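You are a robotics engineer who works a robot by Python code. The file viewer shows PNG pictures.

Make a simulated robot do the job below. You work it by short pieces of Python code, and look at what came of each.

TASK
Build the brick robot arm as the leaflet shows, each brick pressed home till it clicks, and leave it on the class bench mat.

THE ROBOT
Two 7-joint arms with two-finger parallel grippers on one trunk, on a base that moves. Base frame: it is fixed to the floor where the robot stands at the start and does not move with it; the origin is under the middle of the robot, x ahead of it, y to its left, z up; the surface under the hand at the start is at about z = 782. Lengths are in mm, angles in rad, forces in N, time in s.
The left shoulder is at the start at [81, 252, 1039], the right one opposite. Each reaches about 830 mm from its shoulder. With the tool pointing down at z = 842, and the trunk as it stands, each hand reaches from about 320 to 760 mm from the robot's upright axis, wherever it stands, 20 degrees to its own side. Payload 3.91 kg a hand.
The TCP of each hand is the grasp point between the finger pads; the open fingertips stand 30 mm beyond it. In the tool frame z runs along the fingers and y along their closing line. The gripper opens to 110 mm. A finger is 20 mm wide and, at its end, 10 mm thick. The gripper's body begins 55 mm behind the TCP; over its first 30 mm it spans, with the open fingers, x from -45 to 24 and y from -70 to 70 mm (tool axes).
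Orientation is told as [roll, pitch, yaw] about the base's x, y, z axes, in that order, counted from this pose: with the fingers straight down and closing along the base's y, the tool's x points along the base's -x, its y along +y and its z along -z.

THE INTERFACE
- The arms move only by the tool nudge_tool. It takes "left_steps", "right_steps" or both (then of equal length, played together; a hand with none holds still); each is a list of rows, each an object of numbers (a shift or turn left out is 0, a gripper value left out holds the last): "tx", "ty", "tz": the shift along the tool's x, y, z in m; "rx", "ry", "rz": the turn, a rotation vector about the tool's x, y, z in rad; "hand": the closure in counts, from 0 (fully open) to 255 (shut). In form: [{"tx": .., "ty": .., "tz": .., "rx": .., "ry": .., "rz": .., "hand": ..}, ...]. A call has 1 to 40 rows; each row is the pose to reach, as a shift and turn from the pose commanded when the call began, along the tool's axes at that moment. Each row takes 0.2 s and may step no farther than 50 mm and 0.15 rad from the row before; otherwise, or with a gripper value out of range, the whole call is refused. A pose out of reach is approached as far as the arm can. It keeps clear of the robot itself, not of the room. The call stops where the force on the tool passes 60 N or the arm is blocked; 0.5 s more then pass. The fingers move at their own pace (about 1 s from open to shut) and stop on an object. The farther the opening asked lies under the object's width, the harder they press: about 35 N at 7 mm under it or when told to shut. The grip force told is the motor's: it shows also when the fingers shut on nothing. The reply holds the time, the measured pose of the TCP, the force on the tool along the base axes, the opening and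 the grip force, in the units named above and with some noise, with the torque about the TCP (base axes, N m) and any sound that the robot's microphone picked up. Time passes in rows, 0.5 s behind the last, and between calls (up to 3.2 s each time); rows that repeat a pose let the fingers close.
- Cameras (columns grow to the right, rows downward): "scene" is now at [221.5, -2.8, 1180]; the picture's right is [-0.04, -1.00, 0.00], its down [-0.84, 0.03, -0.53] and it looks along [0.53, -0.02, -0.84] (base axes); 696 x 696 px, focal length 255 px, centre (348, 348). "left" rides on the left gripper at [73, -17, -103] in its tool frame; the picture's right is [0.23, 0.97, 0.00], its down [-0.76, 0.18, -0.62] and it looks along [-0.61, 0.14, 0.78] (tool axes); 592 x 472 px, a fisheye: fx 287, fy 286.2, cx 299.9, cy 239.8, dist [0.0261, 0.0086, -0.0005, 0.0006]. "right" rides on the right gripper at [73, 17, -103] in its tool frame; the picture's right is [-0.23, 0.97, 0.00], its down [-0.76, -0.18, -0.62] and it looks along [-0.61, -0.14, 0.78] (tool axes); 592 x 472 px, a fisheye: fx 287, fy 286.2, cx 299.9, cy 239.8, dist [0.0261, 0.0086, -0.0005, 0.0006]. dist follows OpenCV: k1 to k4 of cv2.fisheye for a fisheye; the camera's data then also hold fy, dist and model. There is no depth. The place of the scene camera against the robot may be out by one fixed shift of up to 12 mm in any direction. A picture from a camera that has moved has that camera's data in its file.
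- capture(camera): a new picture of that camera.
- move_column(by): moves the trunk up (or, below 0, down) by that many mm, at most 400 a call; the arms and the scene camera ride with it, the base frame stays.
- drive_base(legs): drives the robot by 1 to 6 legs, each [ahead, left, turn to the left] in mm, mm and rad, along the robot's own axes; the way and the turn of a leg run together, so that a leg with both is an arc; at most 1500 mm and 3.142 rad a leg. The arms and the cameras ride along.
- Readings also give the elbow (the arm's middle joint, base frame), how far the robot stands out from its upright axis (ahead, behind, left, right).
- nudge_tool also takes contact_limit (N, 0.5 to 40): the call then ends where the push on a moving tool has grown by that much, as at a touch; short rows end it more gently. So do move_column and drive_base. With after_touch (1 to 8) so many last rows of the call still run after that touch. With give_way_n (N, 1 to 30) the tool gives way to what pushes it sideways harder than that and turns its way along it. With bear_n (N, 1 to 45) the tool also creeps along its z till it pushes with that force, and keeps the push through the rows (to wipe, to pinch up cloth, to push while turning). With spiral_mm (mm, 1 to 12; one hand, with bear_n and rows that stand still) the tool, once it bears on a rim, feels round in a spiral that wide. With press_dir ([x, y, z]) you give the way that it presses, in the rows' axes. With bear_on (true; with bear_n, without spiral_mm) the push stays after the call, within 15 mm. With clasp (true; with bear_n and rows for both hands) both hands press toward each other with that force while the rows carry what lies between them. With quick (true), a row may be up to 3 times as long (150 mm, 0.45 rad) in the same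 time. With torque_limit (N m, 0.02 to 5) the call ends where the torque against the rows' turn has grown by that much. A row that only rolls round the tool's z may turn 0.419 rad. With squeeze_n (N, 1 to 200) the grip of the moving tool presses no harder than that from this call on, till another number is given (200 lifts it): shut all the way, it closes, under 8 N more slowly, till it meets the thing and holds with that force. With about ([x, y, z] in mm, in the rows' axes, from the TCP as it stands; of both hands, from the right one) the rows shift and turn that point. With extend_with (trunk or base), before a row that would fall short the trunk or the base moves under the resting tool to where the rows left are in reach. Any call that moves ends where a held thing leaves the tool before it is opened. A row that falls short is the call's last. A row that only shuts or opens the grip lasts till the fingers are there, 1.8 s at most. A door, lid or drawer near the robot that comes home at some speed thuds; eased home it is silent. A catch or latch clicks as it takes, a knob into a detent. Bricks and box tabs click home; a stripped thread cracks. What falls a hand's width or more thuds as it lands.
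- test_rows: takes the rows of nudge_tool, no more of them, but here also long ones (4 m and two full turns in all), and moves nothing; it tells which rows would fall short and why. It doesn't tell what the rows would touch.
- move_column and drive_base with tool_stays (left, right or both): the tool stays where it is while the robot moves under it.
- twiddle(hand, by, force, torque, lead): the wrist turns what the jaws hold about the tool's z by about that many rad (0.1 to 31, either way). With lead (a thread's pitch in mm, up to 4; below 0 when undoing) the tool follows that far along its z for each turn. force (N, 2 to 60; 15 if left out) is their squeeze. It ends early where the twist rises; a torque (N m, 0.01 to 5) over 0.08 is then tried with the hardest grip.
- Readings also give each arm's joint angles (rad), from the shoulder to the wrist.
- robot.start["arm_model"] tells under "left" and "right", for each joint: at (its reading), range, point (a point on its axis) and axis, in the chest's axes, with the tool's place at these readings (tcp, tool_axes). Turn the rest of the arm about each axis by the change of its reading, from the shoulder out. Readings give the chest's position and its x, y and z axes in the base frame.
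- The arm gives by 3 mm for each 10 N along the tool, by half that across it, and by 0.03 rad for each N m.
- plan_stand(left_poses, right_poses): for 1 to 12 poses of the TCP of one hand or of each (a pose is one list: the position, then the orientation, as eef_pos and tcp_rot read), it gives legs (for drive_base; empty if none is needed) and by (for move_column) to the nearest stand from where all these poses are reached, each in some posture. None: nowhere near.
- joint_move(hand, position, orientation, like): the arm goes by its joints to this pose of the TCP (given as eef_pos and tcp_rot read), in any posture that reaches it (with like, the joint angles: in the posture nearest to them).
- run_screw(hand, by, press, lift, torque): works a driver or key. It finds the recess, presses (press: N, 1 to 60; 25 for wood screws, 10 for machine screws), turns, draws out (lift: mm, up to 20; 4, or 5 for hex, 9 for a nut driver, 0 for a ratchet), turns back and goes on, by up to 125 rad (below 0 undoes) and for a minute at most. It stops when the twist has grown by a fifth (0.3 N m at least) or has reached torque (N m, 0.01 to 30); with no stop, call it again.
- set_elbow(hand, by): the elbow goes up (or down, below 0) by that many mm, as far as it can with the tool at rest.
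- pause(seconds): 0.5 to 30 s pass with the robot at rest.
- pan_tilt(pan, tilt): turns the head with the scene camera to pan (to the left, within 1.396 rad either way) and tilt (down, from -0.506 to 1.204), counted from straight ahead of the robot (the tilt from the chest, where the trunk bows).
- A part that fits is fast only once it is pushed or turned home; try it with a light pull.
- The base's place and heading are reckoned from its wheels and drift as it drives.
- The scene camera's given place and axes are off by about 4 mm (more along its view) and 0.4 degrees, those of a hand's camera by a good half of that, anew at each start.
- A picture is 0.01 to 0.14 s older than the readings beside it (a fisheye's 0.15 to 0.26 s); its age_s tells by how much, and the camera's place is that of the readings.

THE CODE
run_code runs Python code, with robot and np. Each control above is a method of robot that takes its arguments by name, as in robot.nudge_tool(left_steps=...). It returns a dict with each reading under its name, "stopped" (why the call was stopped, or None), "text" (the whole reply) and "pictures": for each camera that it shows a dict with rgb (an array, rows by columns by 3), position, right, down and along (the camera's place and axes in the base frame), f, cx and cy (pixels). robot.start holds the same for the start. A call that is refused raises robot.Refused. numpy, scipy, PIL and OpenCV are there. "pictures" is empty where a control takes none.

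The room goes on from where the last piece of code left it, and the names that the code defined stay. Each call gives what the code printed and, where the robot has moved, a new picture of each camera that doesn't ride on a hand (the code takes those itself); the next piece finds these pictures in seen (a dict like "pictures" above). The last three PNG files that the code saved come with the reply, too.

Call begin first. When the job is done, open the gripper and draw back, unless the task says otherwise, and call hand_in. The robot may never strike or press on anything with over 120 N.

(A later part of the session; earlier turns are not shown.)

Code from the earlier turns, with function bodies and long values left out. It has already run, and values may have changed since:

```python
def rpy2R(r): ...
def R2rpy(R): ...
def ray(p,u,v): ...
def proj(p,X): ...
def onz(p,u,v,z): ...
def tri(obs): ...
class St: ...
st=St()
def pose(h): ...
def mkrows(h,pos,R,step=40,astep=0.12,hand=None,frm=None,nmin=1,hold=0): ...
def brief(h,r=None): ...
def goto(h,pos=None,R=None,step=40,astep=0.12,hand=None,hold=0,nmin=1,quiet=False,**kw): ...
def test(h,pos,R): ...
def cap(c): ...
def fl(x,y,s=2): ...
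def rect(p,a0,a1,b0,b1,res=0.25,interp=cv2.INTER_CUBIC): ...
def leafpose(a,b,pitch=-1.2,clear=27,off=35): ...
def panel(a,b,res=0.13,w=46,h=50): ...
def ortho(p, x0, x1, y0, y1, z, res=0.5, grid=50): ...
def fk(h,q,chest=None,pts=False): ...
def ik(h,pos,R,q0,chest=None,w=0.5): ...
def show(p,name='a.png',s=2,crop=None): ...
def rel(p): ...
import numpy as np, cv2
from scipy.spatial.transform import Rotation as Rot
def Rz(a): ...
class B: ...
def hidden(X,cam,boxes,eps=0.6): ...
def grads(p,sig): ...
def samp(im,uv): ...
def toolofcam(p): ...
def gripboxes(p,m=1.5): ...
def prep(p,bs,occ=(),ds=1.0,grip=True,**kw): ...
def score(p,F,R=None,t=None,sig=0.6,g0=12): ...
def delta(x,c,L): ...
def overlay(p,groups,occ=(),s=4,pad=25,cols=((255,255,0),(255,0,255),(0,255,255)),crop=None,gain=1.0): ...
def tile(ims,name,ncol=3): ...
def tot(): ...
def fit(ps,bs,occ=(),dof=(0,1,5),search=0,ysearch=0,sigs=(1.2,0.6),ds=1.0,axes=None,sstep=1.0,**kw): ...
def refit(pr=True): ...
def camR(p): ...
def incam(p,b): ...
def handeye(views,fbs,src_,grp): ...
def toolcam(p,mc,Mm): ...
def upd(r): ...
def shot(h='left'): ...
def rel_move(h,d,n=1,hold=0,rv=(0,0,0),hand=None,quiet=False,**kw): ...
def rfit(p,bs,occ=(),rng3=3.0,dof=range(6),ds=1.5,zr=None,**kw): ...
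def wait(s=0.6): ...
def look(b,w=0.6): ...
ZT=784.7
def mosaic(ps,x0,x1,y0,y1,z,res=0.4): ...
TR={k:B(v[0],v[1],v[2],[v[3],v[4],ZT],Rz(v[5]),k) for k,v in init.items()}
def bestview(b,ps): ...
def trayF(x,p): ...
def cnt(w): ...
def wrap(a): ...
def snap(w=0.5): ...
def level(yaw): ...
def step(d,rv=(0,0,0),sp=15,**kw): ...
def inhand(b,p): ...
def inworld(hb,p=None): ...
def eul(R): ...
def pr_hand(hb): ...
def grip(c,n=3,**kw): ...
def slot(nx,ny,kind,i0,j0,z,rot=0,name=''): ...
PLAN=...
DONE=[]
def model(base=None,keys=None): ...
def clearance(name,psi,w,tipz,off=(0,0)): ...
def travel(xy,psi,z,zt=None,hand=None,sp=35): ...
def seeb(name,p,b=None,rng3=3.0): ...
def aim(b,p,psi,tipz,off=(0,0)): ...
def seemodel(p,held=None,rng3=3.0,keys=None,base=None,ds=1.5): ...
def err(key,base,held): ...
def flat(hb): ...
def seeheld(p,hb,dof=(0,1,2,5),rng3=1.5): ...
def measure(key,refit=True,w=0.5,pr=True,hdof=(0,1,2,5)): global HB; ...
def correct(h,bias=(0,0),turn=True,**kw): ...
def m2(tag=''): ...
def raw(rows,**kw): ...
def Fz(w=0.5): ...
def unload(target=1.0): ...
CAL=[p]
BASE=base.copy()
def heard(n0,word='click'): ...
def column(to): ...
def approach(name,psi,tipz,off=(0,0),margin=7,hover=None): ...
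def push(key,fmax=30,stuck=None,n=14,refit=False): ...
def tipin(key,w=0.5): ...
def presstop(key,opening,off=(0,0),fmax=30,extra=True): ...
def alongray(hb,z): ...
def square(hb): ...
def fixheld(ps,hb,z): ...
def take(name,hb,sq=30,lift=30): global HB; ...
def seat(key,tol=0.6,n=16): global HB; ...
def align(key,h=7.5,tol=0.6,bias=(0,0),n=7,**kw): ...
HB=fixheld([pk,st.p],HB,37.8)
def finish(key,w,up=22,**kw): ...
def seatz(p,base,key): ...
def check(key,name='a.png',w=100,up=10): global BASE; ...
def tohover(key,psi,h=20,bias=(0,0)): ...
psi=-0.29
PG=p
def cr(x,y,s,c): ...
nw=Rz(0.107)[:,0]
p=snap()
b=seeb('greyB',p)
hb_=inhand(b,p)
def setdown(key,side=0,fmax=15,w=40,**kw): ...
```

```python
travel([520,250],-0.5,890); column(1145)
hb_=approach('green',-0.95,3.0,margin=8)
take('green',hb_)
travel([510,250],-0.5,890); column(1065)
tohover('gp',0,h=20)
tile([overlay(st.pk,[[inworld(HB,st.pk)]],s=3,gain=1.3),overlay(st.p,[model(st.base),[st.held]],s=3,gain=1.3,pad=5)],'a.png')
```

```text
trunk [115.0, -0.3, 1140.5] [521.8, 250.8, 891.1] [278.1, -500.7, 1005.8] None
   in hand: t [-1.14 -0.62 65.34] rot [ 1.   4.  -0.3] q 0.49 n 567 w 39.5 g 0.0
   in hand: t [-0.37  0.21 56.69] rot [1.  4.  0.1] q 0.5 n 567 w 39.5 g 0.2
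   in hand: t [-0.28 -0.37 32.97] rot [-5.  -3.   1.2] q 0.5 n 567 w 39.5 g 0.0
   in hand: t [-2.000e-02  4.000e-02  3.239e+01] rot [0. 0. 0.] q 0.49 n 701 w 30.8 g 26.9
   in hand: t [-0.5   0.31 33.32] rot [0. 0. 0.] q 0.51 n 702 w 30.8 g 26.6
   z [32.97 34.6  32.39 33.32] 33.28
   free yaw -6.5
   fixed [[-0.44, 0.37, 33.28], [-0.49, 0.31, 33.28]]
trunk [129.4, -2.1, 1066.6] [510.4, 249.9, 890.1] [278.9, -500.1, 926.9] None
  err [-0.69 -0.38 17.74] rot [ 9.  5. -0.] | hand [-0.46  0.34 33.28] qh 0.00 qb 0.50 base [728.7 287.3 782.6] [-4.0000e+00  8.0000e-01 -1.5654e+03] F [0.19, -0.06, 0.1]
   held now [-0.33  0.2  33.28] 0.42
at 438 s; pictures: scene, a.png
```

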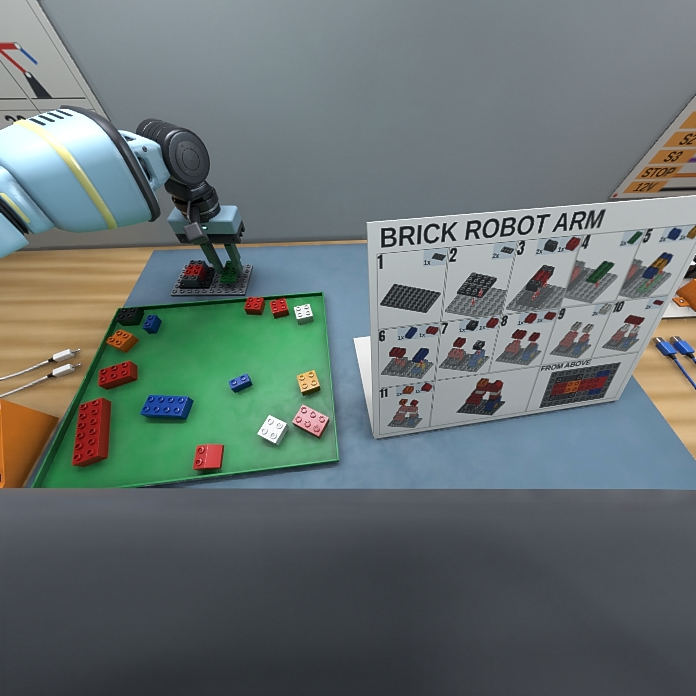

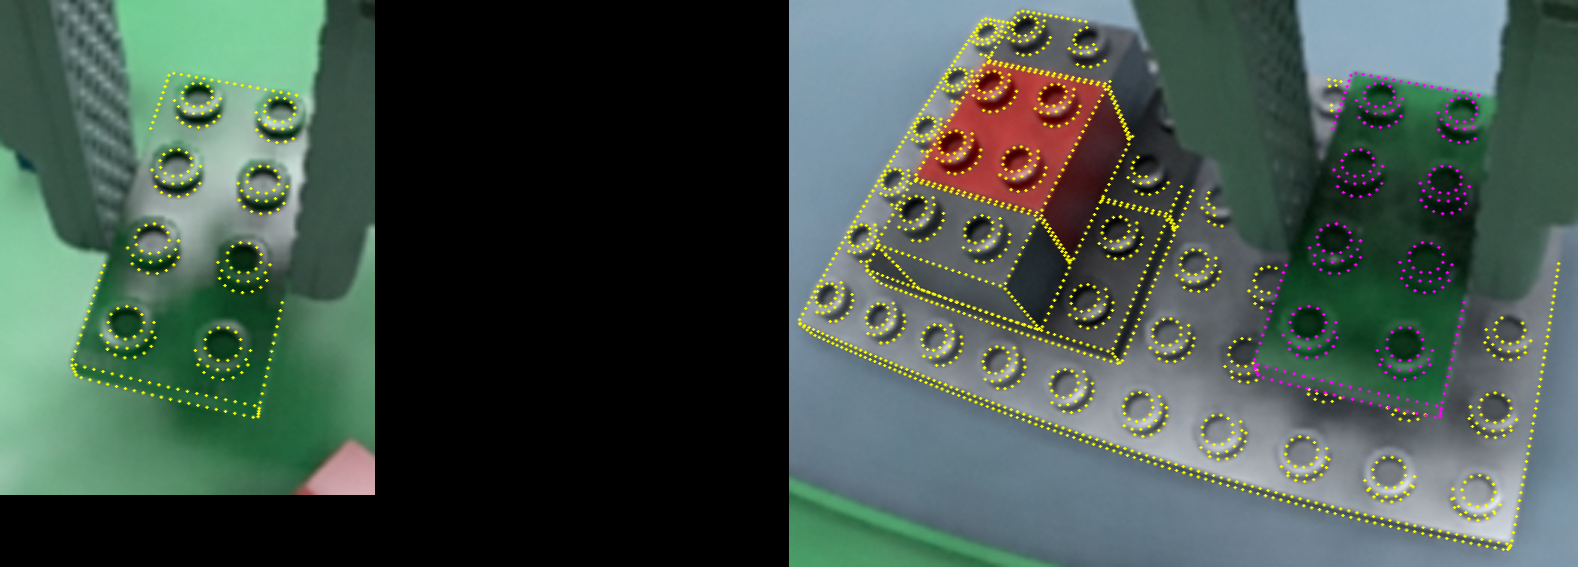

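```python
HB=fixheld([st.pk,st.p],HB,32.9); measure('gp',refit=False,w=0)
print(align('gp',h=7.5,tol=0.9))
ok=seat('gp'); print(ok)
if ok: print(push('gp',fmax=23,stuck=1.9))
show(st.p,s=4,crop=(160,190,440,390))
```

```text
fixed [[-0.3, 0.26, 32.9], [-0.15, 0.14, 32.9]]
  err [-0.55 -0.62 18.11] rot [ 9.  5. -0.] | hand [-0.22  0.2  32.9 ] qh 0.00 qb 0.50 base [728.7 287.3 782.6] [-4.0000e+00  6.0000e-01 -1.5654e+03] F [0.19, -0.06, 0.1]
  err [ 0.19 -0.46  7.89] rot [-1. -5. -1.] | hand [-0.22  0.2  32.9 ] qh 0.00 qb 0.50 base [728.2 287.8 781.9] [   -6.1     2.1 -1565.1] F [0.07, -0.19, -0.21]
True
  err [-0.22 -0.13  4.24] rot [-1. -5. -1.] | hand [-0.22  0.2  32.9 ] qh 0.00 qb 0.50 base [729.1 287.2 781.5] [   -6.1     1.8 -1564.5] F [-0.11, -0.24, -0.41]
  err [-0.34 -0.15  4.33] rot [-1. -5. -1.] | hand [-0.22  0.2  32.9 ] qh 0.00 qb 0.50 base [729.  287.1 781.2] [-6.0000e+00 -1.0000e-01 -1.5624e+03] F [0.37, -0.26, -0.04]
  err [-0.1  -0.07  3.94] rot [-0. -4.  4.] | hand [-0.22  0.2  32.9 ] qh 0.00 qb 0.50 base [729.1 287.4 781.5] [-6.9000e+00  1.2000e+00 -1.5674e+03] F [-0.06, 0.09, 2.22]
  touch at 3.94 -> [-0.1  -0.07  3.94]
True
  err [ 0.29 -0.7   4.32] rot [-11.  -8.   3.] | hand [-0.22  0.2  32.9 ] qh 0.00 qb 0.48 base [729.5 288.8 782.5] [    6.5     6.3 -1566.4] F [-0.69, 0.65, 7.58]
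  err [ 0.29 -0.71  4.07] rot [-10.  -8.   3.] | hand [-0.22  0.2  32.9 ] qh 0.00 qb 0.47 base [729.5 288.7 782.5] [    7.8     5.6 -1566.4] F [-1.42, 1.87, 13.5]
  err [ 0.3  -0.73  3.96] rot [-8. -7.  3.] | hand [-0.22  0.2  32.9 ] qh 0.00 qb 0.48 base [729.4 288.7 782.5] [    6.5     5.5 -1566.4] F [-1.61, 2.11, 16.57]
  err [ 0.31 -0.73  3.91] rot [-8. -8.  3.] | hand [-0.22  0.2  32.9 ] qh 0.00 qb 0.48 base [729.4 288.7 782.4] [    5.6     4.8 -1565.4] F [-1.62, 2.47, 17.61]
  err [-0.05 -0.02  2.6 ] rot [ 6. -4.  3.] | hand [-0.22  0.2  32.9 ] qh 0.00 qb 0.50 base [729.3 288.3 781.9] [   -6.3    -2.  -1571.2] F [-2.29, 1.68, 21.19]
  err [-0.1   0.01  0.82] rot [ 4. -0.  3.] | hand [-0.22  0.2  32.9 ] qh 0.00 qb 0.50 base [728.8 288.5 782.4] [-2.9000e+00  1.2000e+00 -1.5688e+03] F [-2.25, 0.52, 22.07]
False
at 449 s; pictures: scene, a.png
```

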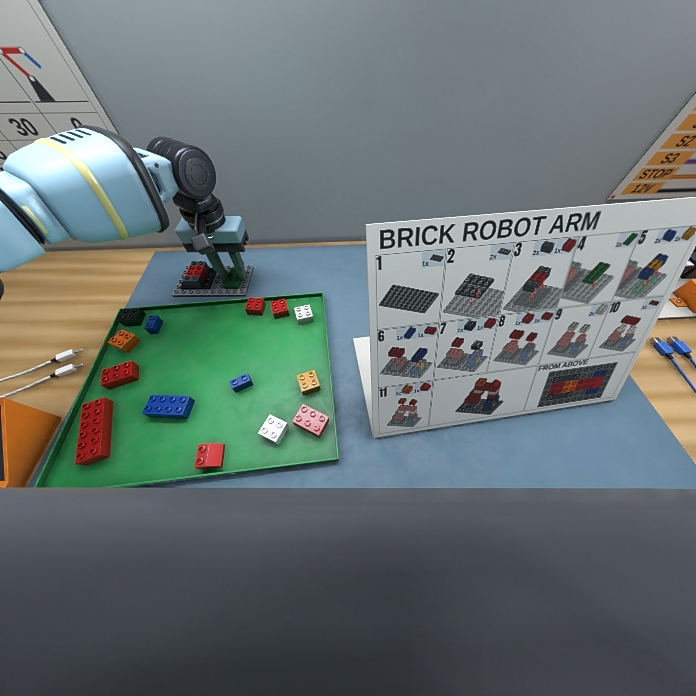

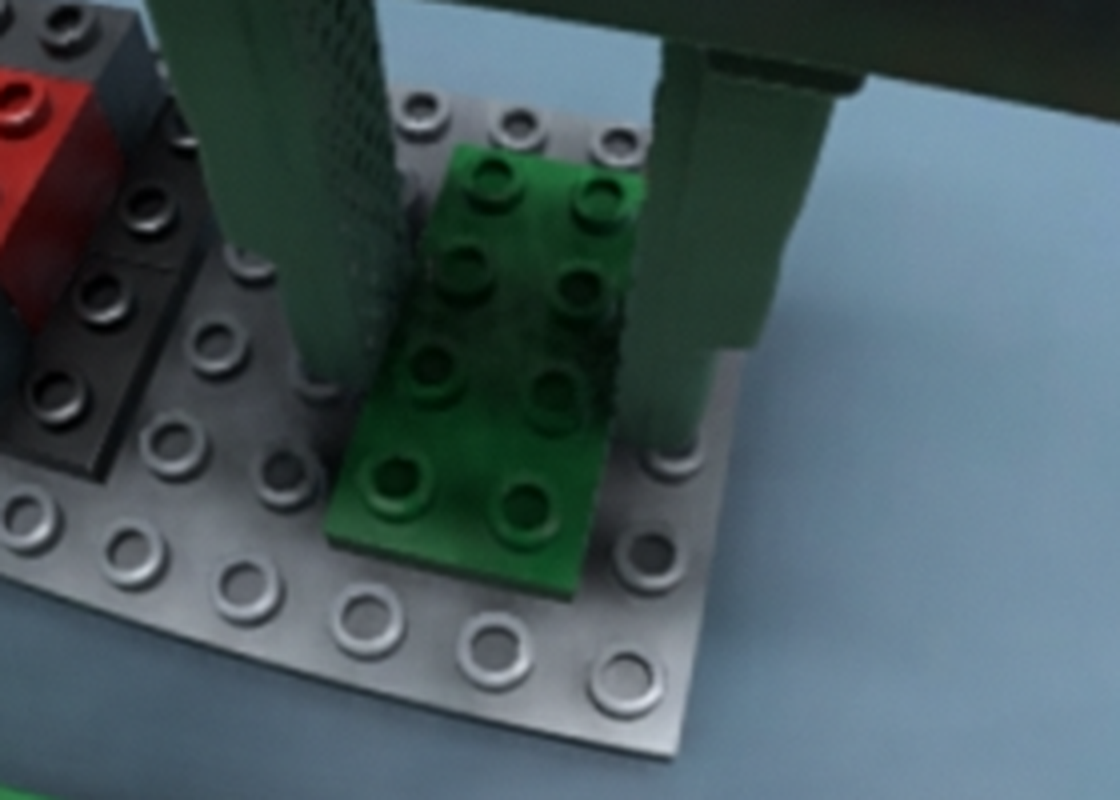

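```python
def seemodel(p,held=None,rng3=3.0,keys=None,base=None,ds=1.5):
    base=(base or BASE).copy(); base.R=Rz(base.yaw); occ=[held] if held is not None else []
    L=rfit(p,model(base,keys),occ,rng3=rng3,ds=ds,dof=(0,1,2,5)); cands=[]
    c=L[0].t+[0,0,10]; v=c-p['position']; v/=np.linalg.norm(v)
    for dz,rv in ((0,(0,0,0)),(0.9,(0,0.006,0)),(-0.9,(0,-0.006,0))):
        R=Rot.from_rotvec(rv).as_matrix(); L2=[b.moved(R,c-R@c+v*dz) for b in L]
        cands.append(fit(p,L2,occ,dof=range(6),ds=ds,sigs=(1.0,0.6) if dz==0 else (0.8,0.6)))
    F=prep(p,cands[0],occ,ds); b0=cands[0][0]; sc=[]
    for Lc in cands:
        R=Lc[0].R@b0.R.T; sc.append(score(p,F,R,Lc[0].t-R@b0.t)/F[2].sum())
    st.q=max(sc); st.n=len(F[0]); return cands[int(np.argmax(sc))][0]
unload(); grip(cnt(39)); step([0,0,14],sp=5)
ok=presstop('gp',6); print(ok)
if ok: check('gp')
```

```text
tip [-0.29  0.91  7.7 ]
  tip [-0.43  0.06  2.48]
  tip [-0.26 -0.65  0.57] [0.62, 0.12, 2.54]
  tip [-0.27 -0.66  0.57] [2.03, 0.28, 7.22]
  tip [-0.28 -0.66  0.54] [1.73, -0.91, 10.45]
  tip [-0.27 -0.66  0.48] [1.57, 1.21, 15.73]
  tip [-0.28 -0.69  0.35] [0.6, 2.14, 19.16]
   >> heard: click
  tip [-0.26 -0.67 -0.39] [0.66, 1.82, 20.98]
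  tip [-0.26 -0.67 -0.4 ] [0.28, 2.39, 24.63]
True
  seat height gp (0.01, np.float64(0.45), 954) base [728.2 287.2 782.8] [   -9.     -3.  -1567.9]
at 470 s; pictures: scene, a.png
```

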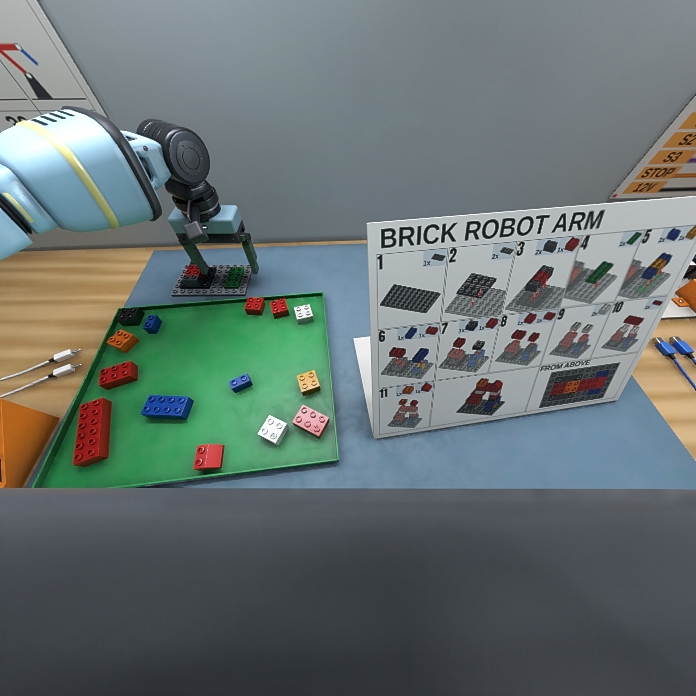

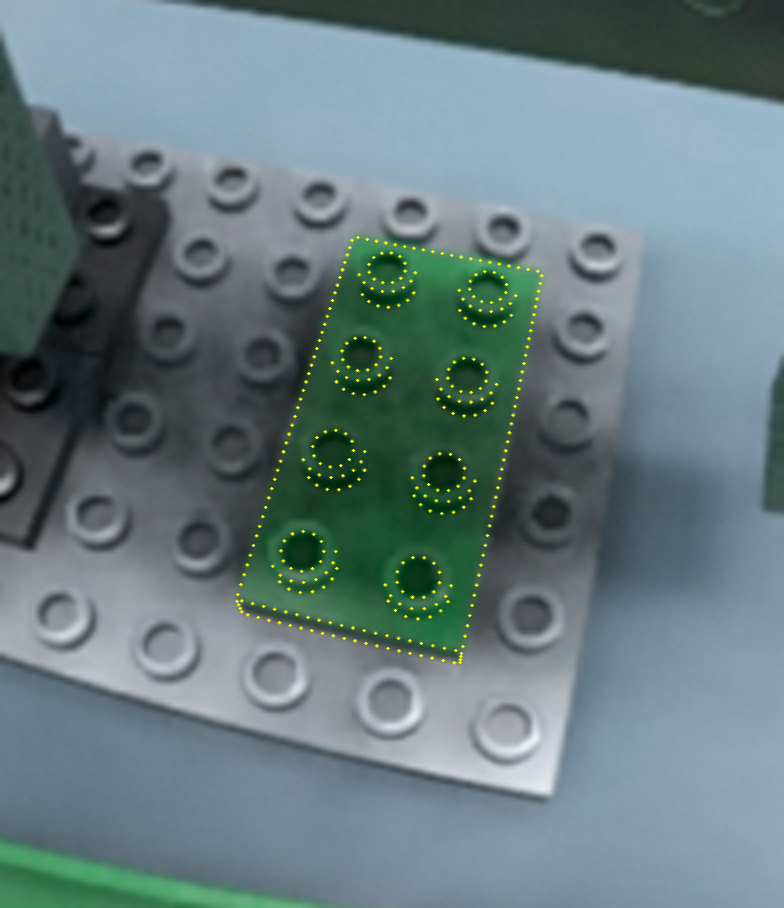

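```python
def modeltop(): return 782+max([6.4]+[PLAN[k].t[2]+PLAN[k].h for k in DONE])+4.5
def check(key,name='a.png',w=100,up=10):
    global BASE
    top=max(modeltop(),782+PLAN[key].t[2]+PLAN[key].h+4.5)
    up=max(0,top+12+30-pose('left')[0][2])
    if up>0: step([0,0,up],sp=10)
    grip(cnt(w)); p=snap(); CAL.append(p)
    base=seemodel(p,PLAN[key].moved(st.base.R,st.base.t),base=st.base,keys=[k for k in DONE if k!=key])
    print('  seat height',key,seatz(p,base,key),'base',base.t.round(1),eul(base.R))
    BASE=base.copy(); BASE.R=Rz(base.yaw); BASE.t[2]=782; st.base=base
    if key not in DONE: DONE.append(key)
    st.safe=max(890,modeltop()+30+15+25)
    im=overlay(p,[[PLAN[key].moved(base.R,base.t)]],occ=[o.box() for o in model(base,[k for k in DONE if k!=key])],s=4,gain=1.3,pad=60)
    tile([im],name)
print(clearance('yellow',-1.22,40,8))
travel([540,180],-1.22,890)
hb_=approach('yellow',-1.22,8,margin=8)
print(st.r['left_joint angles'],st.r['left_elbow']); show(st.p,s=1.5)
```

```text
{}
   in hand: t [-2.19 -1.65 63.63] rot [  -3.     3.  1570.6] q 0.53 n 361 w 39.8 g 0.1
   in hand: t [ 0.88  0.45 58.04] rot [   6.    -0.  1571.2] q 0.51 n 361 w 39.8 g 0.1
   in hand: t [-0.98 -0.43 39.03] rot [  -2.     5.  1564.2] q 0.5 n 361 w 39.8 g 0.1
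   in hand: t [ 0.37  0.1  38.1 ] rot [  -2.     5.  1567.8] q 0.51 n 361 w 39.8 g 0.0
[2.171, 0.421, -1.735, 2.077, 1.52, -1.428, 0.452] [467.1, 356.1, 1059.9]
at 482 s; pictures: scene, a.png
```

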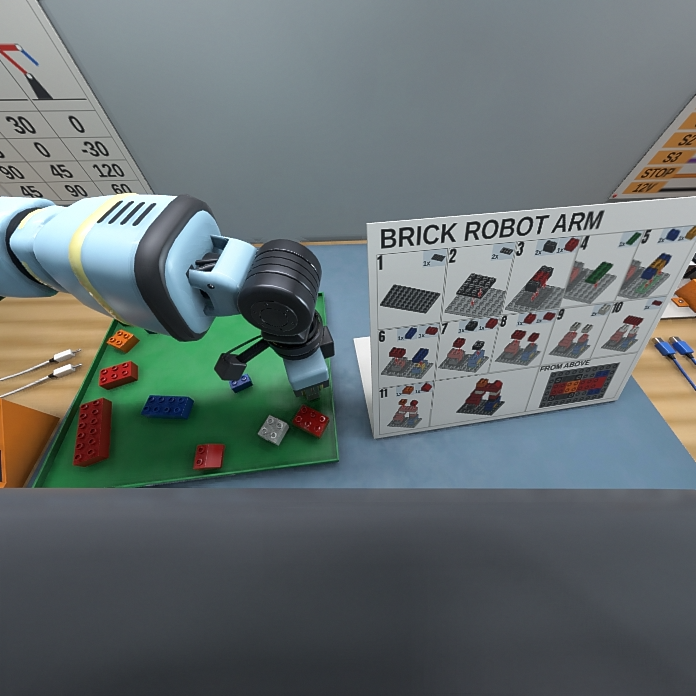

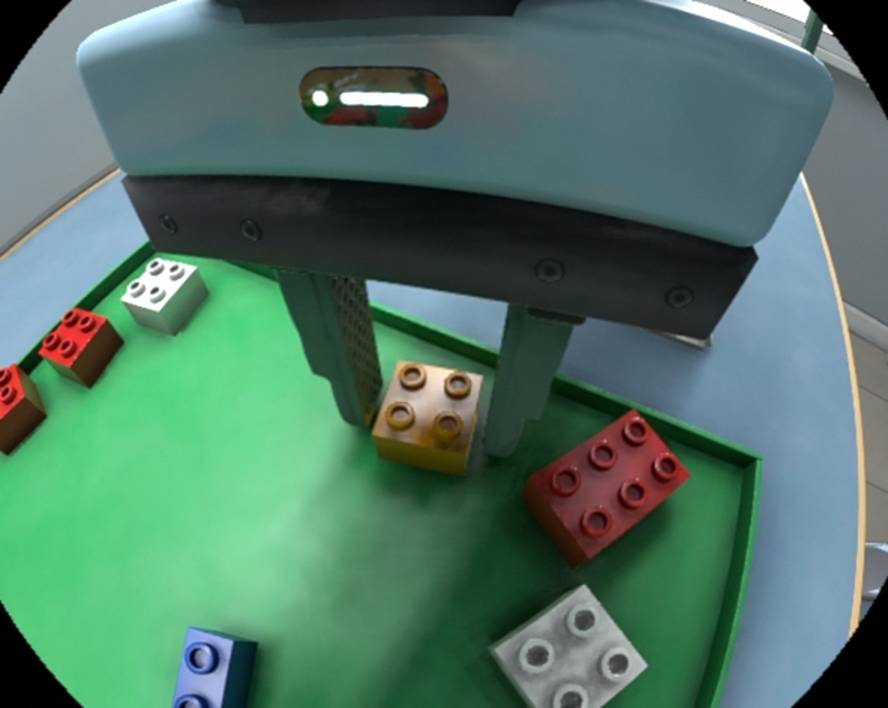

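```python
take('yellow',hb_)
travel([560,170],-1.1,890)
tohover('ye',0,h=18)
setdown('ye',fmax=20)
```

```text
in hand: t [ 1.01 -0.15 37.08] rot [   0.     0.  1570.8] q 0.47 n 434 w 30.4 g 27.5
   in hand: t [ 0.07  0.3  38.76] rot [   0.     0.  1570.8] q 0.49 n 435 w 30.4 g 27.5
   z [38.1  39.5  37.08 38.76] 38.33
   free yaw 1566.3
   fixed [[0.32, 0.02, 38.33], [0.31, 0.26, 38.33]]
  err [ 2.25 -0.72 16.63] rot [-4.  1. -1.] | hand [ 0.32  0.14 38.33] qh 0.00 qb 0.48 base [728.9 287.8 782.2] [ 8.3000e+00  1.0000e-01 -1.5671e+03] F [0.2, 0.19, -0.07]
   held now [ 0.33  0.3  38.33] 0.43
  err [-0.27  0.59  7.11] rot [-1.  4.  3.] | hand [ 0.32  0.14 38.33] qh 0.00 qb 0.49 base [729.5 287.6 783. ] [    4.9    -3.1 -1571.3] F [-0.26, 0.47, -0.18]
True
  err [-0.3   0.6   4.52] rot [10.  3. -0.] | hand [ 0.32  0.14 38.33] qh 0.00 qb 0.48 base [728.9 287.4 782.6] [   -5.8    -2.5 -1567.8] F [-0.11, 0.48, -0.01]
  err [-0.62  0.6   4.09] rot [-1.  2.  4.] | hand [ 0.32  0.14 38.33] qh 0.00 qb 0.49 base [729.3 287.5 782.6] [    5.5    -2.1 -1571.4] F [-0.05, -0.99, 0.91]
  err [-0.58  0.54  3.88] rot [9. 2. 1.] | hand [ 0.32  0.14 38.33] qh 0.00 qb 0.50 base [727.1 286.6 782.6] [-4.6000e+00 -9.0000e-01 -1.5686e+03] F [0.42, -0.73, 1.38]
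  touch at 3.88 -> [-0.58  0.54  3.88]
seated True
  err [-0.09  0.15  3.12] rot [9. 6. 4.] | hand [ 0.32  0.14 38.33] qh 0.00 qb 0.49 base [727.6 287.2 783. ] [-8.200e+00 -3.000e-01 -1.572e+03] F [0.05, 1.72, 4.07]
  err [-0.1   0.17  2.81] rot [5. 8. 5.] | hand [ 0.32  0.14 38.33] qh 0.00 qb 0.49 base [726.5 287.1 781.7] [   -8.2    -1.6 -1573.7] F [-0.11, 2.23, 7.66]
  err [-0.1   0.16  2.72] rot [4. 7. 5.] | hand [ 0.32  0.14 38.33] qh 0.00 qb 0.49 base [726.6 287.2 781.8] [-7.3000e+00 -1.4000e+00 -1.5753e+03] F [-0.8, 0.95, 8.83]
   >> heard: click
  err [-0.11  0.17  0.01] rot [3. 6. 4.] | hand [ 0.32  0.14 38.33] qh 0.00 qb 0.49 base [728.5 288.4 782.3] [-4.200e+00 -3.000e-01 -1.573e+03] F [-0.43, 0.85, 8.11]
click True
  err [-0.1   0.17 -0.05] rot [4. 6. 4.] | hand [ 0.32  0.14 38.33] qh 0.00 qb 0.49 base [728.5 288.4 782.4] [-4.6000e+00 -2.0000e-01 -1.5733e+03] F [-0.74, 1.48, 12.5]
  seat height ye (-0.03, np.float64(0.41), 692) base [728.2 288.3 782.2] [    3.2     1.8 -1572.1]
at 510 s; pictures: scene, a.png
```

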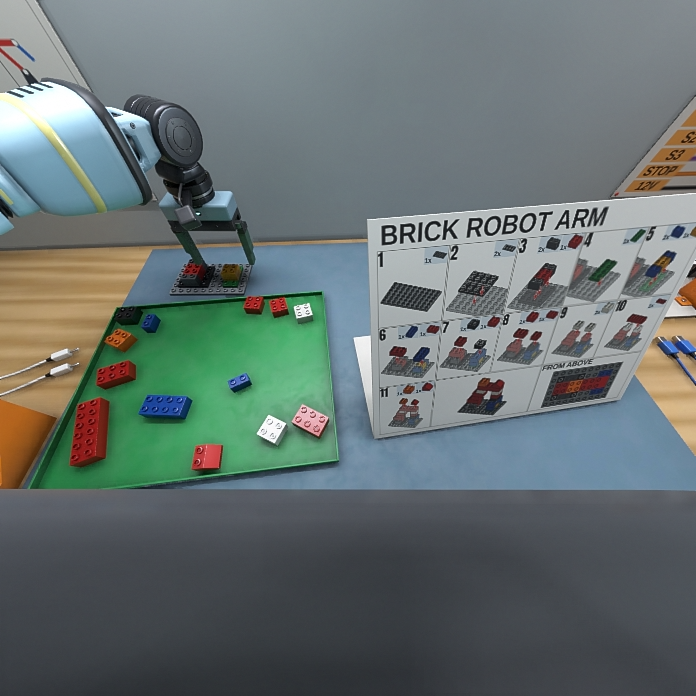

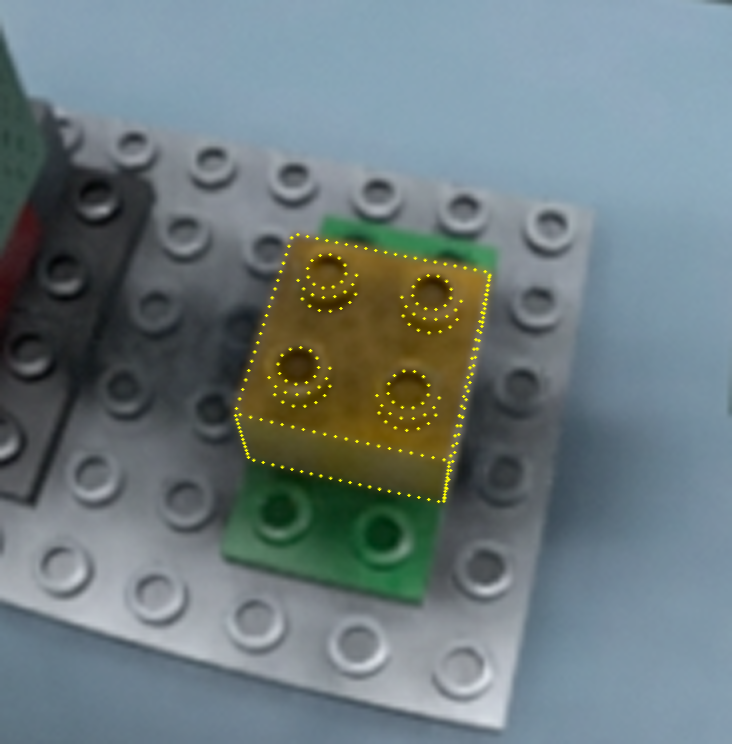

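```python
print(DONE, list(TR)); wait(); brief('left')
print(clearance('blueB',0.49,39,8,(-3.8,0)))
hb_=approach('blueB',0.49,8,off=(3.8,0),margin=7)
take('blueB',hb_)
tohover('bl1',0,h=32,bias=(0,2))
tile([overlay(st.p,[model(st.base),[st.held]],s=4,gain=1.3,pad=5)],'a.png')
```

```text
['bp1', 'bp2', 'r1', 'g1', 'g2', 'gp', 'ye'] ['black22', 'blueA', 'orange', 'red23A', 'red26', 'blue24', 'slope', 'blueB', 'red23B', 'whiteA', 'whiteB', 'red22B', 'red22C']
left t 510.2 pos [728.3 240.  860.8] rot [0.006 0.003 0.004] F [0.5, 0.2, -1.1] M [-0.01, 0.0, 0.01] w 100.2 g 0.1 stop None
{}
   in hand: t [ 4.76 -0.54 65.5 ] rot [    6.      5.  -1576.1] q 0.48 n 245 w 38.1 g 0.0
   in hand: t [ 4.47 -0.09 56.78] rot [ 2.0000e+00 -1.0000e+00 -1.5631e+03] q 0.49 n 245 w 38.1 g 0.0
   in hand: t [ 2.97  2.07 39.81] rot [   -0.    -2. -1568.] q 0.43 n 253 w 38.1 g 0.2
   in hand: t [ 3.46 -0.22 37.06] rot [    0.     -2.  -1575.1] q 0.44 n 245 w 38.1 g 0.0
   in hand: t [ 4.29  0.24 37.18] rot [    0.     -2.  -1573.5] q 0.42 n 245 w 38.1 g 0.0
   in hand: t [ 3.9   0.56 38.08] rot [    0.      0.  -1570.8] q 0.41 n 301 w 30.6 g 27.7
   in hand: t [ 3.43  0.6  38.8 ] rot [    0.      0.  -1570.8] q 0.51 n 262 w 30.6 g 27.7
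   z [37.18 36.1  38.08 38.8 ] 37.5
   free yaw -1570.2
   fixed [[4.22, 0.48, 37.5], [4.11, 0.46, 37.5]]
  err [-0.77  1.72 31.38] rot [2. 1. 2.] | hand [ 4.16  0.47 37.5 ] qh 0.00 qb 0.47 base [727.8 288.9 782.4] [-1.9000e+00  5.0000e-01 -1.5742e+03] F [-0.24, 0.02, -0.23]
   held now [ 4.08  0.43 37.5 ] 0.41
at 527 s; pictures: scene, a.png
```

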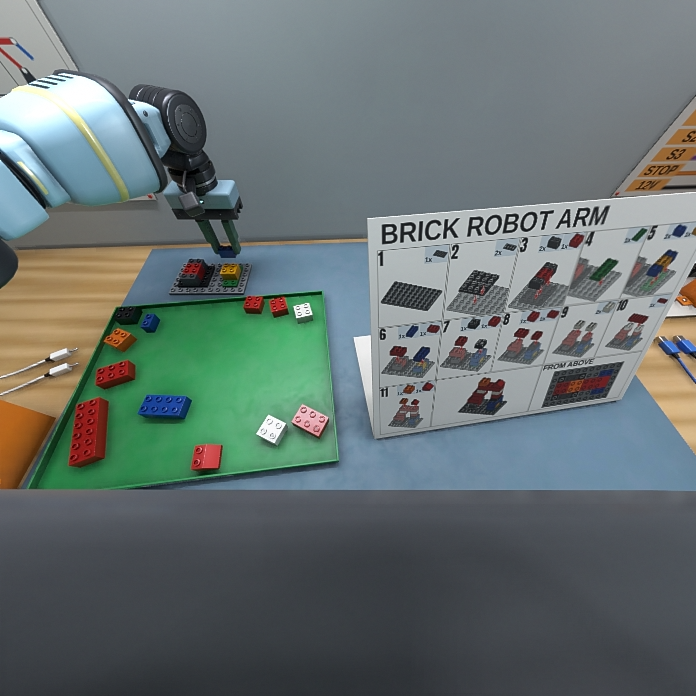

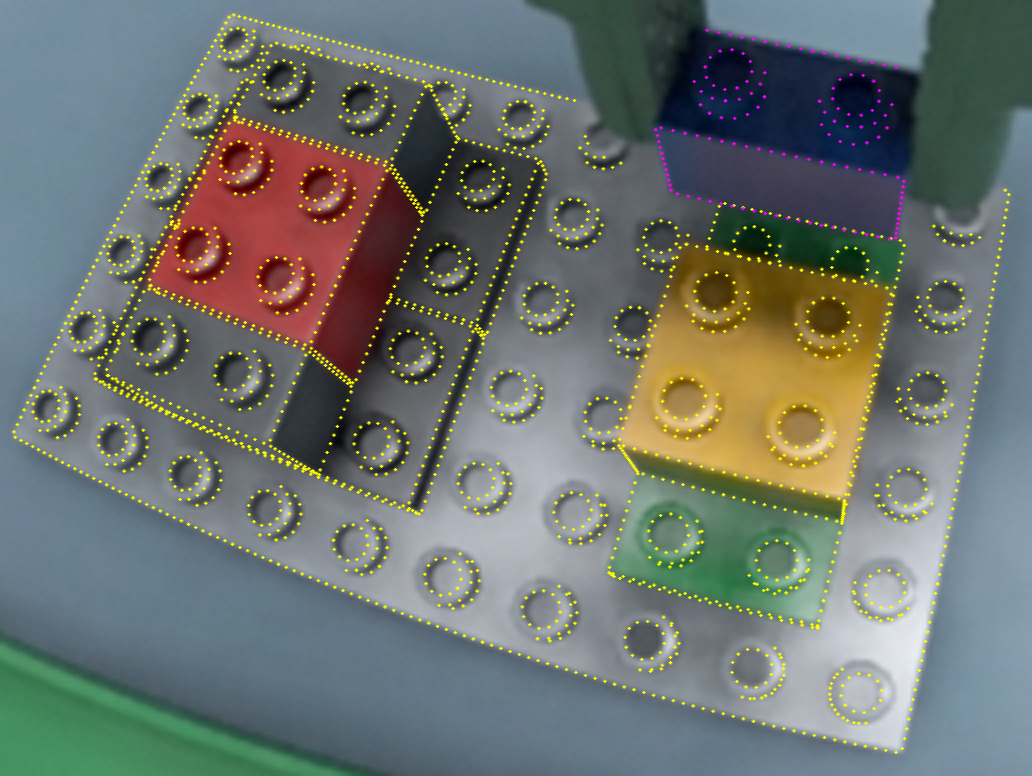

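```python
HB.t[1]=0.3; measure('bl1',refit=False,w=0)
setdown('bl1',side=1)
```

```text
err [-0.59  1.72 31.38] rot [2. 1. 2.] | hand [ 4.16  0.3  37.5 ] qh 0.00 qb 0.47 base [727.8 288.9 782.4] [-1.9000e+00  4.0000e-01 -1.5741e+03] F [-0.24, 0.02, -0.23]
  err [ 0.32  1.43 22.8 ] rot [-0.  2.  2.] | hand [ 4.16  0.3  37.5 ] qh 0.00 qb 0.48 base [727.8 286.9 781.8] [ 2.000e-01 -1.400e+00 -1.574e+03] F [-0.07, -0.05, 0.01]
True
  err [0.1  1.66 7.94] rot [0. 2. 2.] | hand [ 4.16  0.3  37.5 ] qh 0.00 qb 0.50 base [728.7 288.4 782.4] [-0.0000e+00 -1.0000e+00 -1.5738e+03] F [-0.11, 0.26, -0.29]
True
  err [-0.3   0.34  4.65] rot [4. 3. 7.] | hand [ 4.16  0.3  37.5 ] qh 0.00 qb 0.50 base [726.9 287.8 782.5] [   -3.8    -1.9 -1578.3] F [0.69, 0.0, 0.42]
  err [-0.19  0.33  3.48] rot [2. 3. 6.] | hand [ 4.16  0.3  37.5 ] qh 0.00 qb 0.50 base [727.8 288.3 782.2] [   -2.     -1.7 -1577.9] F [0.68, 0.14, 0.14]
  err [-0.13  0.7   2.37] rot [3. 2. 8.] | hand [ 4.16  0.3  37.5 ] qh 0.00 qb 0.50 base [727.4 288.4 782.6] [-2.70e+00 -1.50e+00 -1.58e+03] F [0.3, 0.17, 0.72]
  err [-0.12  0.69  2.35] rot [ 2.  2. 11.] | hand [ 4.16  0.3  37.5 ] qh 0.00 qb 0.50 base [726.  288.3 782.4] [-2.5000e+00 -1.2000e+00 -1.5832e+03] F [0.39, -0.78, -0.13]
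  err [-0.1   0.67  2.4 ] rot [ 2.  2. 14.] | hand [ 4.16  0.3  37.5 ] qh 0.00 qb 0.50 base [726.2 288.  782.7] [-2.4000e+00 -1.2000e+00 -1.5857e+03] F [0.12, -0.22, 0.39]
  err [-0.09  0.67  2.4 ] rot [ 2.  2. 15.] | hand [ 4.16  0.3  37.5 ] qh 0.00 qb 0.50 base [725.3 289.7 782.5] [-2.2000e+00 -1.4000e+00 -1.5872e+03] F [0.51, 0.01, 0.07]
  err [-0.09  0.68  2.4 ] rot [ 2.  2. 15.] | hand [ 4.16  0.3  37.5 ] qh 0.00 qb 0.50 base [725.3 289.7 782.5] [-2.2000e+00 -1.5000e+00 -1.5872e+03] F [0.56, -0.02, -0.28]
  err [-0.1   0.68  2.38] rot [ 2.  3. 15.] | hand [ 4.16  0.3  37.5 ] qh 0.00 qb 0.50 base [725.3 289.7 782.5] [   -2.2    -1.6 -1587.1] F [0.8, 0.26, 0.13]
  err [-0.11  0.68  2.38] rot [ 2.  2. 17.] | hand [ 4.16  0.3  37.5 ] qh 0.00 qb 0.50 base [724.8 288.  782.5] [-2.4000e+00 -1.0000e+00 -1.5883e+03] F [0.79, -0.46, 0.18]
  err [-0.09  0.67  2.42] rot [ 3.  2. 17.] | hand [ 4.16  0.3  37.5 ] qh 0.00 qb 0.51 base [723.2 287.5 782.1] [-2.5000e+00 -1.1000e+00 -1.5912e+03] F [0.58, -0.1, 0.26]
  err [-0.1   0.68  2.39] rot [ 3.  2. 18.] | hand [ 4.16  0.3  37.5 ] qh 0.00 qb 0.50 base [723.2 288.7 782.8] [-2.500e+00 -1.100e+00 -1.592e+03] F [0.59, -0.58, 0.03]
  err [-0.11  0.69  2.36] rot [ 2.  2. 19.] | hand [ 4.16  0.3  37.5 ] qh 0.00 qb 0.50 base [720.9 288.5 782.7] [-2.4000e+00 -1.2000e+00 -1.5905e+03] F [0.16, -0.04, 0.11]
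  err [-0.09  0.68  2.4 ] rot [ 2.  2. 19.] | hand [ 4.16  0.3  37.5 ] qh 0.00 qb 0.50 base [721.1 288.1 783.4] [-2.3000e+00 -1.1000e+00 -1.5932e+03] F [0.51, -0.05, 0.14]
  err [-0.09  0.68  2.41] rot [ 2.  2. 19.] | hand [ 4.16  0.3  37.5 ] qh 0.00 qb 0.50 base [721.  288.  783.4] [-2.3000e+00 -1.1000e+00 -1.5912e+03] F [0.56, 0.08, -0.25]
  err [ -0.04 -15.32   2.03] rot [-2.  2. 11.] | hand [ 4.16  0.3  37.5 ] qh 0.00 qb 0.34 base [735.  287.9 782.8] [ 2.2000e+00 -6.0000e-01 -1.5832e+03] F [0.21, 0.27, -0.1]
Traceback (most recent call last):
  File "code68", line 3, in <module>
    setdown('bl1',side=1)
    ~~~~~~~^^^^^^^^^^^^^^
  File "code61", line 9, in setdown
    ok=seat(key); print('seated',ok)
  File "code55", line 26, in seat
    if st.qb<0.35 or np.abs(st.d[:2]).max()>5: raise RuntimeError('poor view')
                                               ^^^^^^^^^^^^^^^^^^^^^^^^^^^^^^^
RuntimeError: poor view
at 545 s; pictures: scene
```

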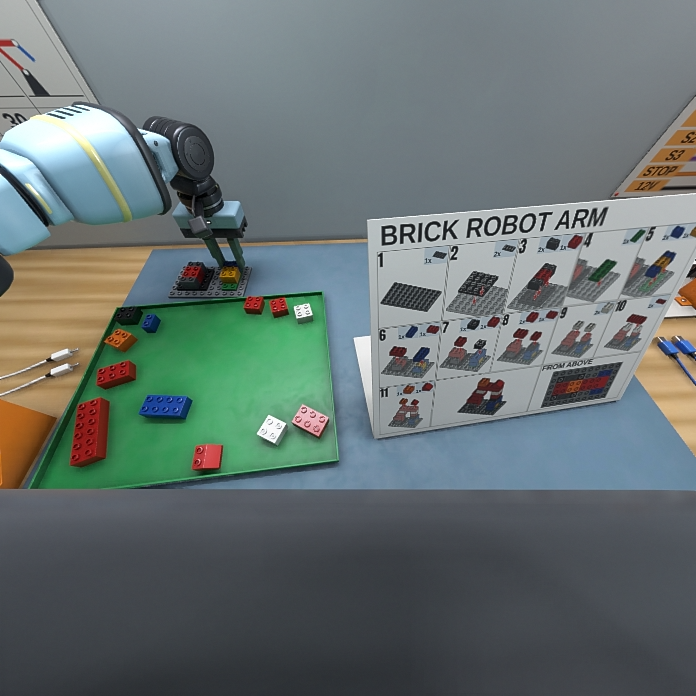

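```python
BASE.t[:2]=[720,288]; BASE.R=Rz(-1.592)
def measure(key,refit=False,w=0.5,pr=True,hdof=(0,1,2,5)):
    global HB,BASE
    p=snap(w)
    if refit: HB=seeheld(p,HB,hdof); qh=st.q
    else: qh=0
    held=inworld(HB,p); base=seemodel(p,held); st.base=base; st.held=held; st.qb=st.q; st.qh=qh
    if st.qb>0.4 and np.linalg.norm(base.t[:2]-BASE.t[:2])<6:
        BASE=base.copy(); BASE.R=Rz(base.yaw); BASE.t[2]=782
    d,rv=err(key,base,held); st.d=d; st.rv=rv
    if pr: print('  err',d.round(2),'rot',(rv*1000).round(0),'qb %.2f'%st.q,'base',base.t.round(1),'yaw %.3f'%base.yaw,'F',st.r.get('left_mean force'))
    return d,rv
def seat(key,tol=0.6,n=14):
    global HB
    touched=False; same=0; prev=None; b0=st.base.t.copy()
    for i in range(n):
        F=st.r['left_mean force'][2]
        if st.qb<0.35 or np.abs(st.d[:2]).max()>5: raise RuntimeError('poor view')
        if np.linalg.norm(st.base.t[:2]-b0[:2])>3.5: raise RuntimeError('base dragged')
        if (F>1.3 or st.d[2]<2.9) and not touched:
            touched=F>1.3; h=st.d[2]; ht=float(np.clip(h,3.3,4.15))
            if abs(h-ht)>2: raise RuntimeError('touch at odd height')
            HB=alongray(HB,HB.t[2]+h-ht); st.held=inworld(HB,st.p); st.d,st.rv=err(key,st.base,st.held); print('  touch' if touched else '  low',round(h,2),'->',st.d.round(2))
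        d=st.d.copy(); h=d[2]
        if prev is not None and h<4.3 and np.abs(d[:2]-prev).max()<0.15: same+=1
        else: same=0
        if F>1.3 and (np.abs(d[:2]).max()<tol+0.1 or (same>=2 and np.abs(d[:2]).max()<1.1)): return True
        lat=np.where(np.abs(d[:2])>tol,-d[:2],0.)
        if h<3.7 and np.abs(d[:2]).max()<1.0 or same>=2: lat*=0
        prev=d[:2].copy() if (lat.any() or same>=2) else None
        if F<=1.3: dz=0 if (lat.any() and h<6.5) else -min(3,max(1,h-3.4))
        elif F>4.5: dz=1.5
        elif not lat.any(): return True
        else: dz=0
        step(st.base.R@np.r_[lat,dz],sp=1.5); measure(key)
    return False
measure('bl1',w=0); h2=seeheld(st.p,HB,dof=(0,1,5)); pr_hand(h2)
tile([overlay(st.p,[model(st.base),[st.held]],s=3,gain=1.3,pad=40)],'a.png')
```

```text
err [-0.12  0.73  1.94] rot [ 1.  3. 12.] qb 0.50 base [718.9 288.  782.9] yaw -1.584 F [0.21, 0.27, -0.1]
   in hand: t [ 4.25  0.44 37.5 ] rot [    0.      0.  -1602.7] q 0.32 n 308 w 30.6 g 27.7
at 545 s; pictures: a.png
```

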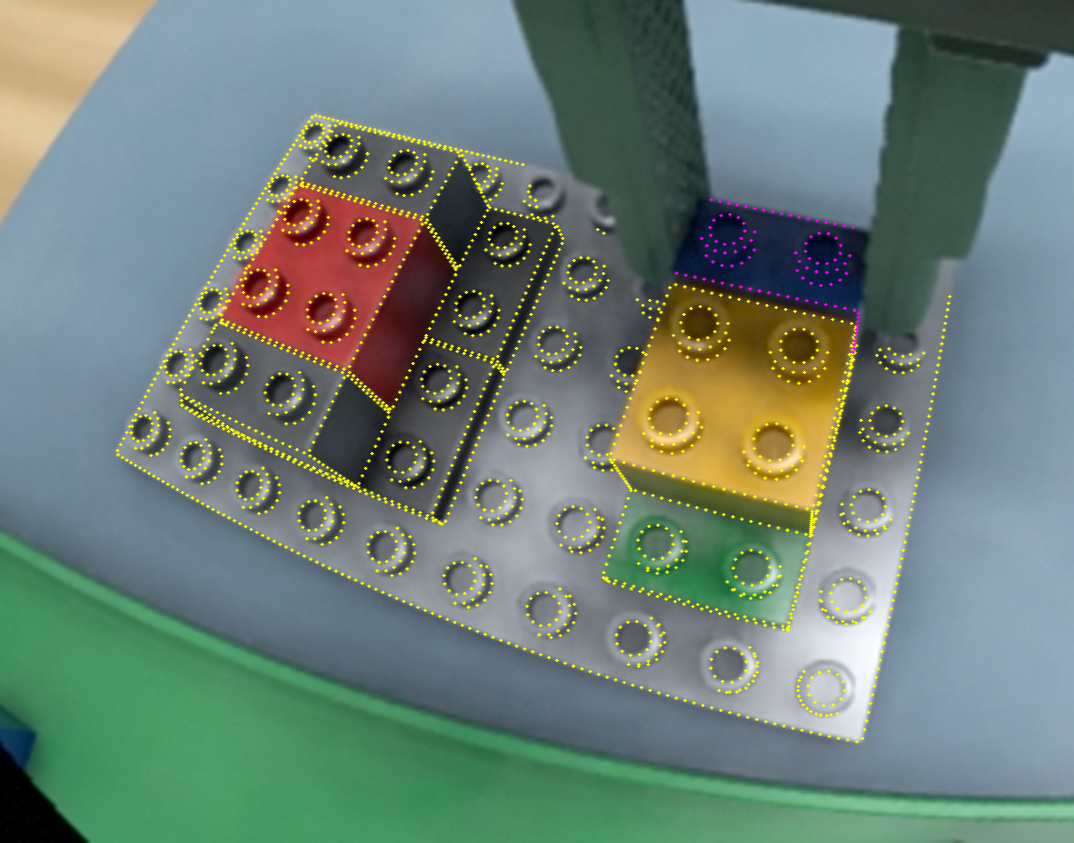

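```python
HB=alongray(HB,36.3); measure('bl1',w=0)
ok=push('bl1',fmax=15); print('click',ok)
if ok:
    step([0,0,-3],sp=1); measure('bl1'); unload(0.3)
    for i in range(3):
        step([2.5,0,0],sp=1); BASE.t[0]+=2.5; measure('bl1')
    grip(cnt(40)); step([0,0,22],sp=6); check('bl1')
```

```text
err [0.07 0.08 3.14] rot [ 1.  3. 12.] qb 0.50 base [718.9 288.  782.9] yaw -1.584 F [0.21, 0.27, -0.1]
  err [0.06 0.08 3.13] rot [ 3.  2. 12.] qb 0.50 base [719.  288.1 782.9] yaw -1.583 F [-0.27, 0.08, 2.93]
  err [0.08 0.06 1.57] rot [ 3.  2. 12.] qb 0.50 base [719.6 287.9 782. ] yaw -1.583 F [-0.32, 0.28, 4.4]
   >> heard: click
  err [0.12 0.09 0.22] rot [ 2.  3. 12.] qb 0.51 base [719.4 287.6 781.6] yaw -1.584 F [-0.73, 2.13, 4.05]
click True
  err [0.11 0.09 0.09] rot [ 5.  1. 12.] qb 0.50 base [719.4 287.6 781.7] yaw -1.583 F [-1.7, 0.55, 9.95]
  err [0.09 0.09 0.14] rot [ 2.  1. 11.] qb 0.51 base [722.5 287.5 782.6] yaw -1.583 F [-0.01, 0.02, -0.52]
  err [0.1  0.08 0.15] rot [ 2.  1. 11.] qb 0.50 base [723.9 288.1 783.7] yaw -1.583 F [-0.56, -0.35, -0.85]
  err [0.08 0.09 0.13] rot [ 2.  1. 11.] qb 0.51 base [727.2 287.5 781.5] yaw -1.583 F [0.54, 0.58, -0.43]
  seat height bl1 (-0.08, np.float64(0.42), 389) base [727.4 286.7 781.4] [-5.0000e-01 -1.6000e+00 -1.5833e+03]
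at 561 s; pictures: scene, a.png
```

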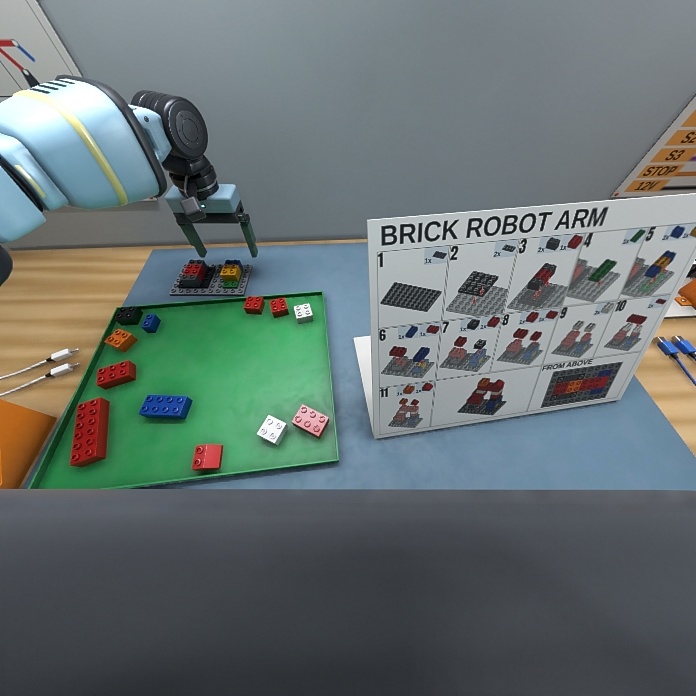

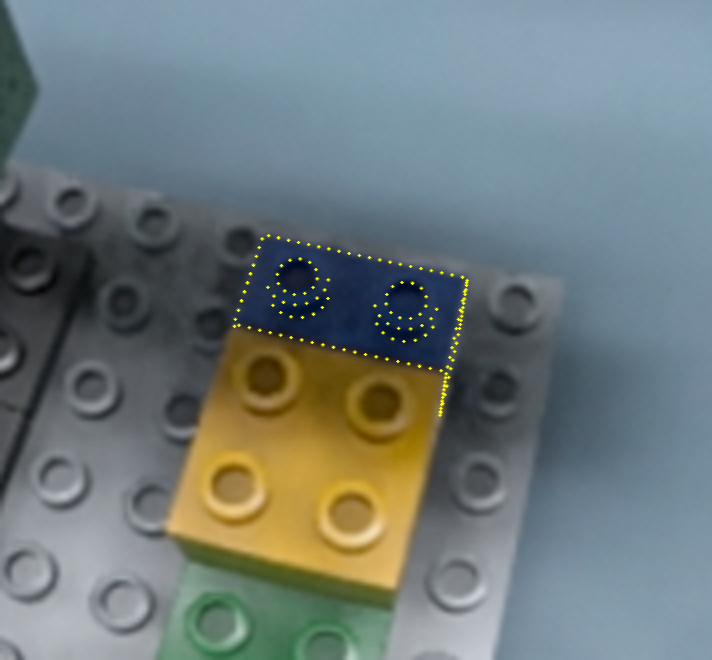

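```python
print(clearance('blueA',1.61,39,8,(3.8,0)))
hb_=approach('blueA',1.61,8,off=(-4,0),margin=7)
take('blueA',hb_); HB=alongray(HB,HB.t[2]-0.7); pr_hand(HB)
tohover('bl2',0,h=32,bias=(0,-2))
setdown('bl2',side=-1)
```

```text
{}
   in hand: t [-5.73  0.35 66.34] rot [   -4.      0.  -1561.8] q 0.4 n 245 w 39.1 g 0.1
   in hand: t [-4.04  0.59 57.06] rot [-3.0000e+00  1.0000e+00 -1.5808e+03] q 0.39 n 279 w 39.1 g 0.0
   in hand: t [-4.05  0.61 37.7 ] rot [ 5.0e+00  1.0e-01 -1.6e+03] q 0.36 n 279 w 39.1 g 0.1
   in hand: t [-5.28  0.48 39.69] rot [    0.      0.  -1570.8] q 0.34 n 237 w 30.5 g 27.2
   in hand: t [-5.21  0.45 39.58] rot [    0.      0.  -1570.8] q 0.38 n 238 w 30.5 g 27.4
   z [37.7  39.4  39.69 39.58] 38.94
   free yaw -1575.2
   fixed [[-4.84, 0.36, 38.94], [-4.83, 0.34, 38.94]]
   in hand: t [-4.42  0.25 38.24] rot [    0.      0.  -1570.8] q 0.37 n 276 w 30.5 g 27.4
  err [ 1.23 -1.22 31.12] rot [3. 0. 4.] qb 0.49 base [726.1 287.3 782.3] yaw -1.583 F [-0.4, -0.5, -0.31]
   held now [-4.23  0.27 38.24] 0.42
  err [ 0.53 -2.2  23.85] rot [2. 1. 4.] qb 0.49 base [727.2 288.8 782.5] yaw -1.584 F [-0.12, 0.02, -0.21]
True
  err [-0.23 -1.36  7.53] rot [1. 1. 4.] qb 0.51 base [726.4 286.7 782.7] yaw -1.584 F [0.08, 0.03, -0.73]
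True
  err [-0.1   0.24  5.49] rot [1. 2. 4.] qb 0.50 base [727.5 286.9 781.9] yaw -1.584 F [0.3, 0.01, 0.01]
  err [-0.18  0.26  3.52] rot [2. 1. 4.] qb 0.51 base [726.5 287.3 782.1] yaw -1.584 F [0.26, -0.08, -0.06]
  err [-0.24  0.63  2.8 ] rot [1. 1. 6.] qb 0.51 base [727.  286.9 782.5] yaw -1.585 F [0.23, 0.0, 0.4]
  low 2.8 -> [-0.16  0.33  3.3 ]
  err [-0.17  0.33  3.06] rot [1. 1. 6.] qb 0.49 base [727.1 286.9 782.5] yaw -1.586 F [0.03, 0.32, 1.78]
  touch 3.06 -> [-0.13  0.19  3.3 ]
seated True
  err [-0.09  0.2   2.73] rot [5. 1. 7.] qb 0.50 base [725.9 287.2 781.5] yaw -1.586 F [0.36, 0.55, 5.34]
  err [-0.1   0.2   1.22] rot [4. 1. 6.] qb 0.49 base [727.1 287.1 781.8] yaw -1.586 F [-0.51, 0.83, 5.63]
   >> heard: click
  err [-0.08  0.24  0.02] rot [2. 0. 7.] qb 0.50 base [727.8 287.7 783.2] yaw -1.586 F [-0.96, 1.14, 7.38]
click True
  err [-0.08  0.25  0.01] rot [ 6. -0.  7.] qb 0.50 base [727.6 287.8 783.2] yaw -1.583 F [1.52, 1.95, 12.59]
  seat height bl2 (-0.01, np.float64(0.36), 412) base [727.2 286.8 783.3] [ 1.9000e+00 -9.0000e-01 -1.5874e+03]
at 599 s; pictures: scene, a.png
```

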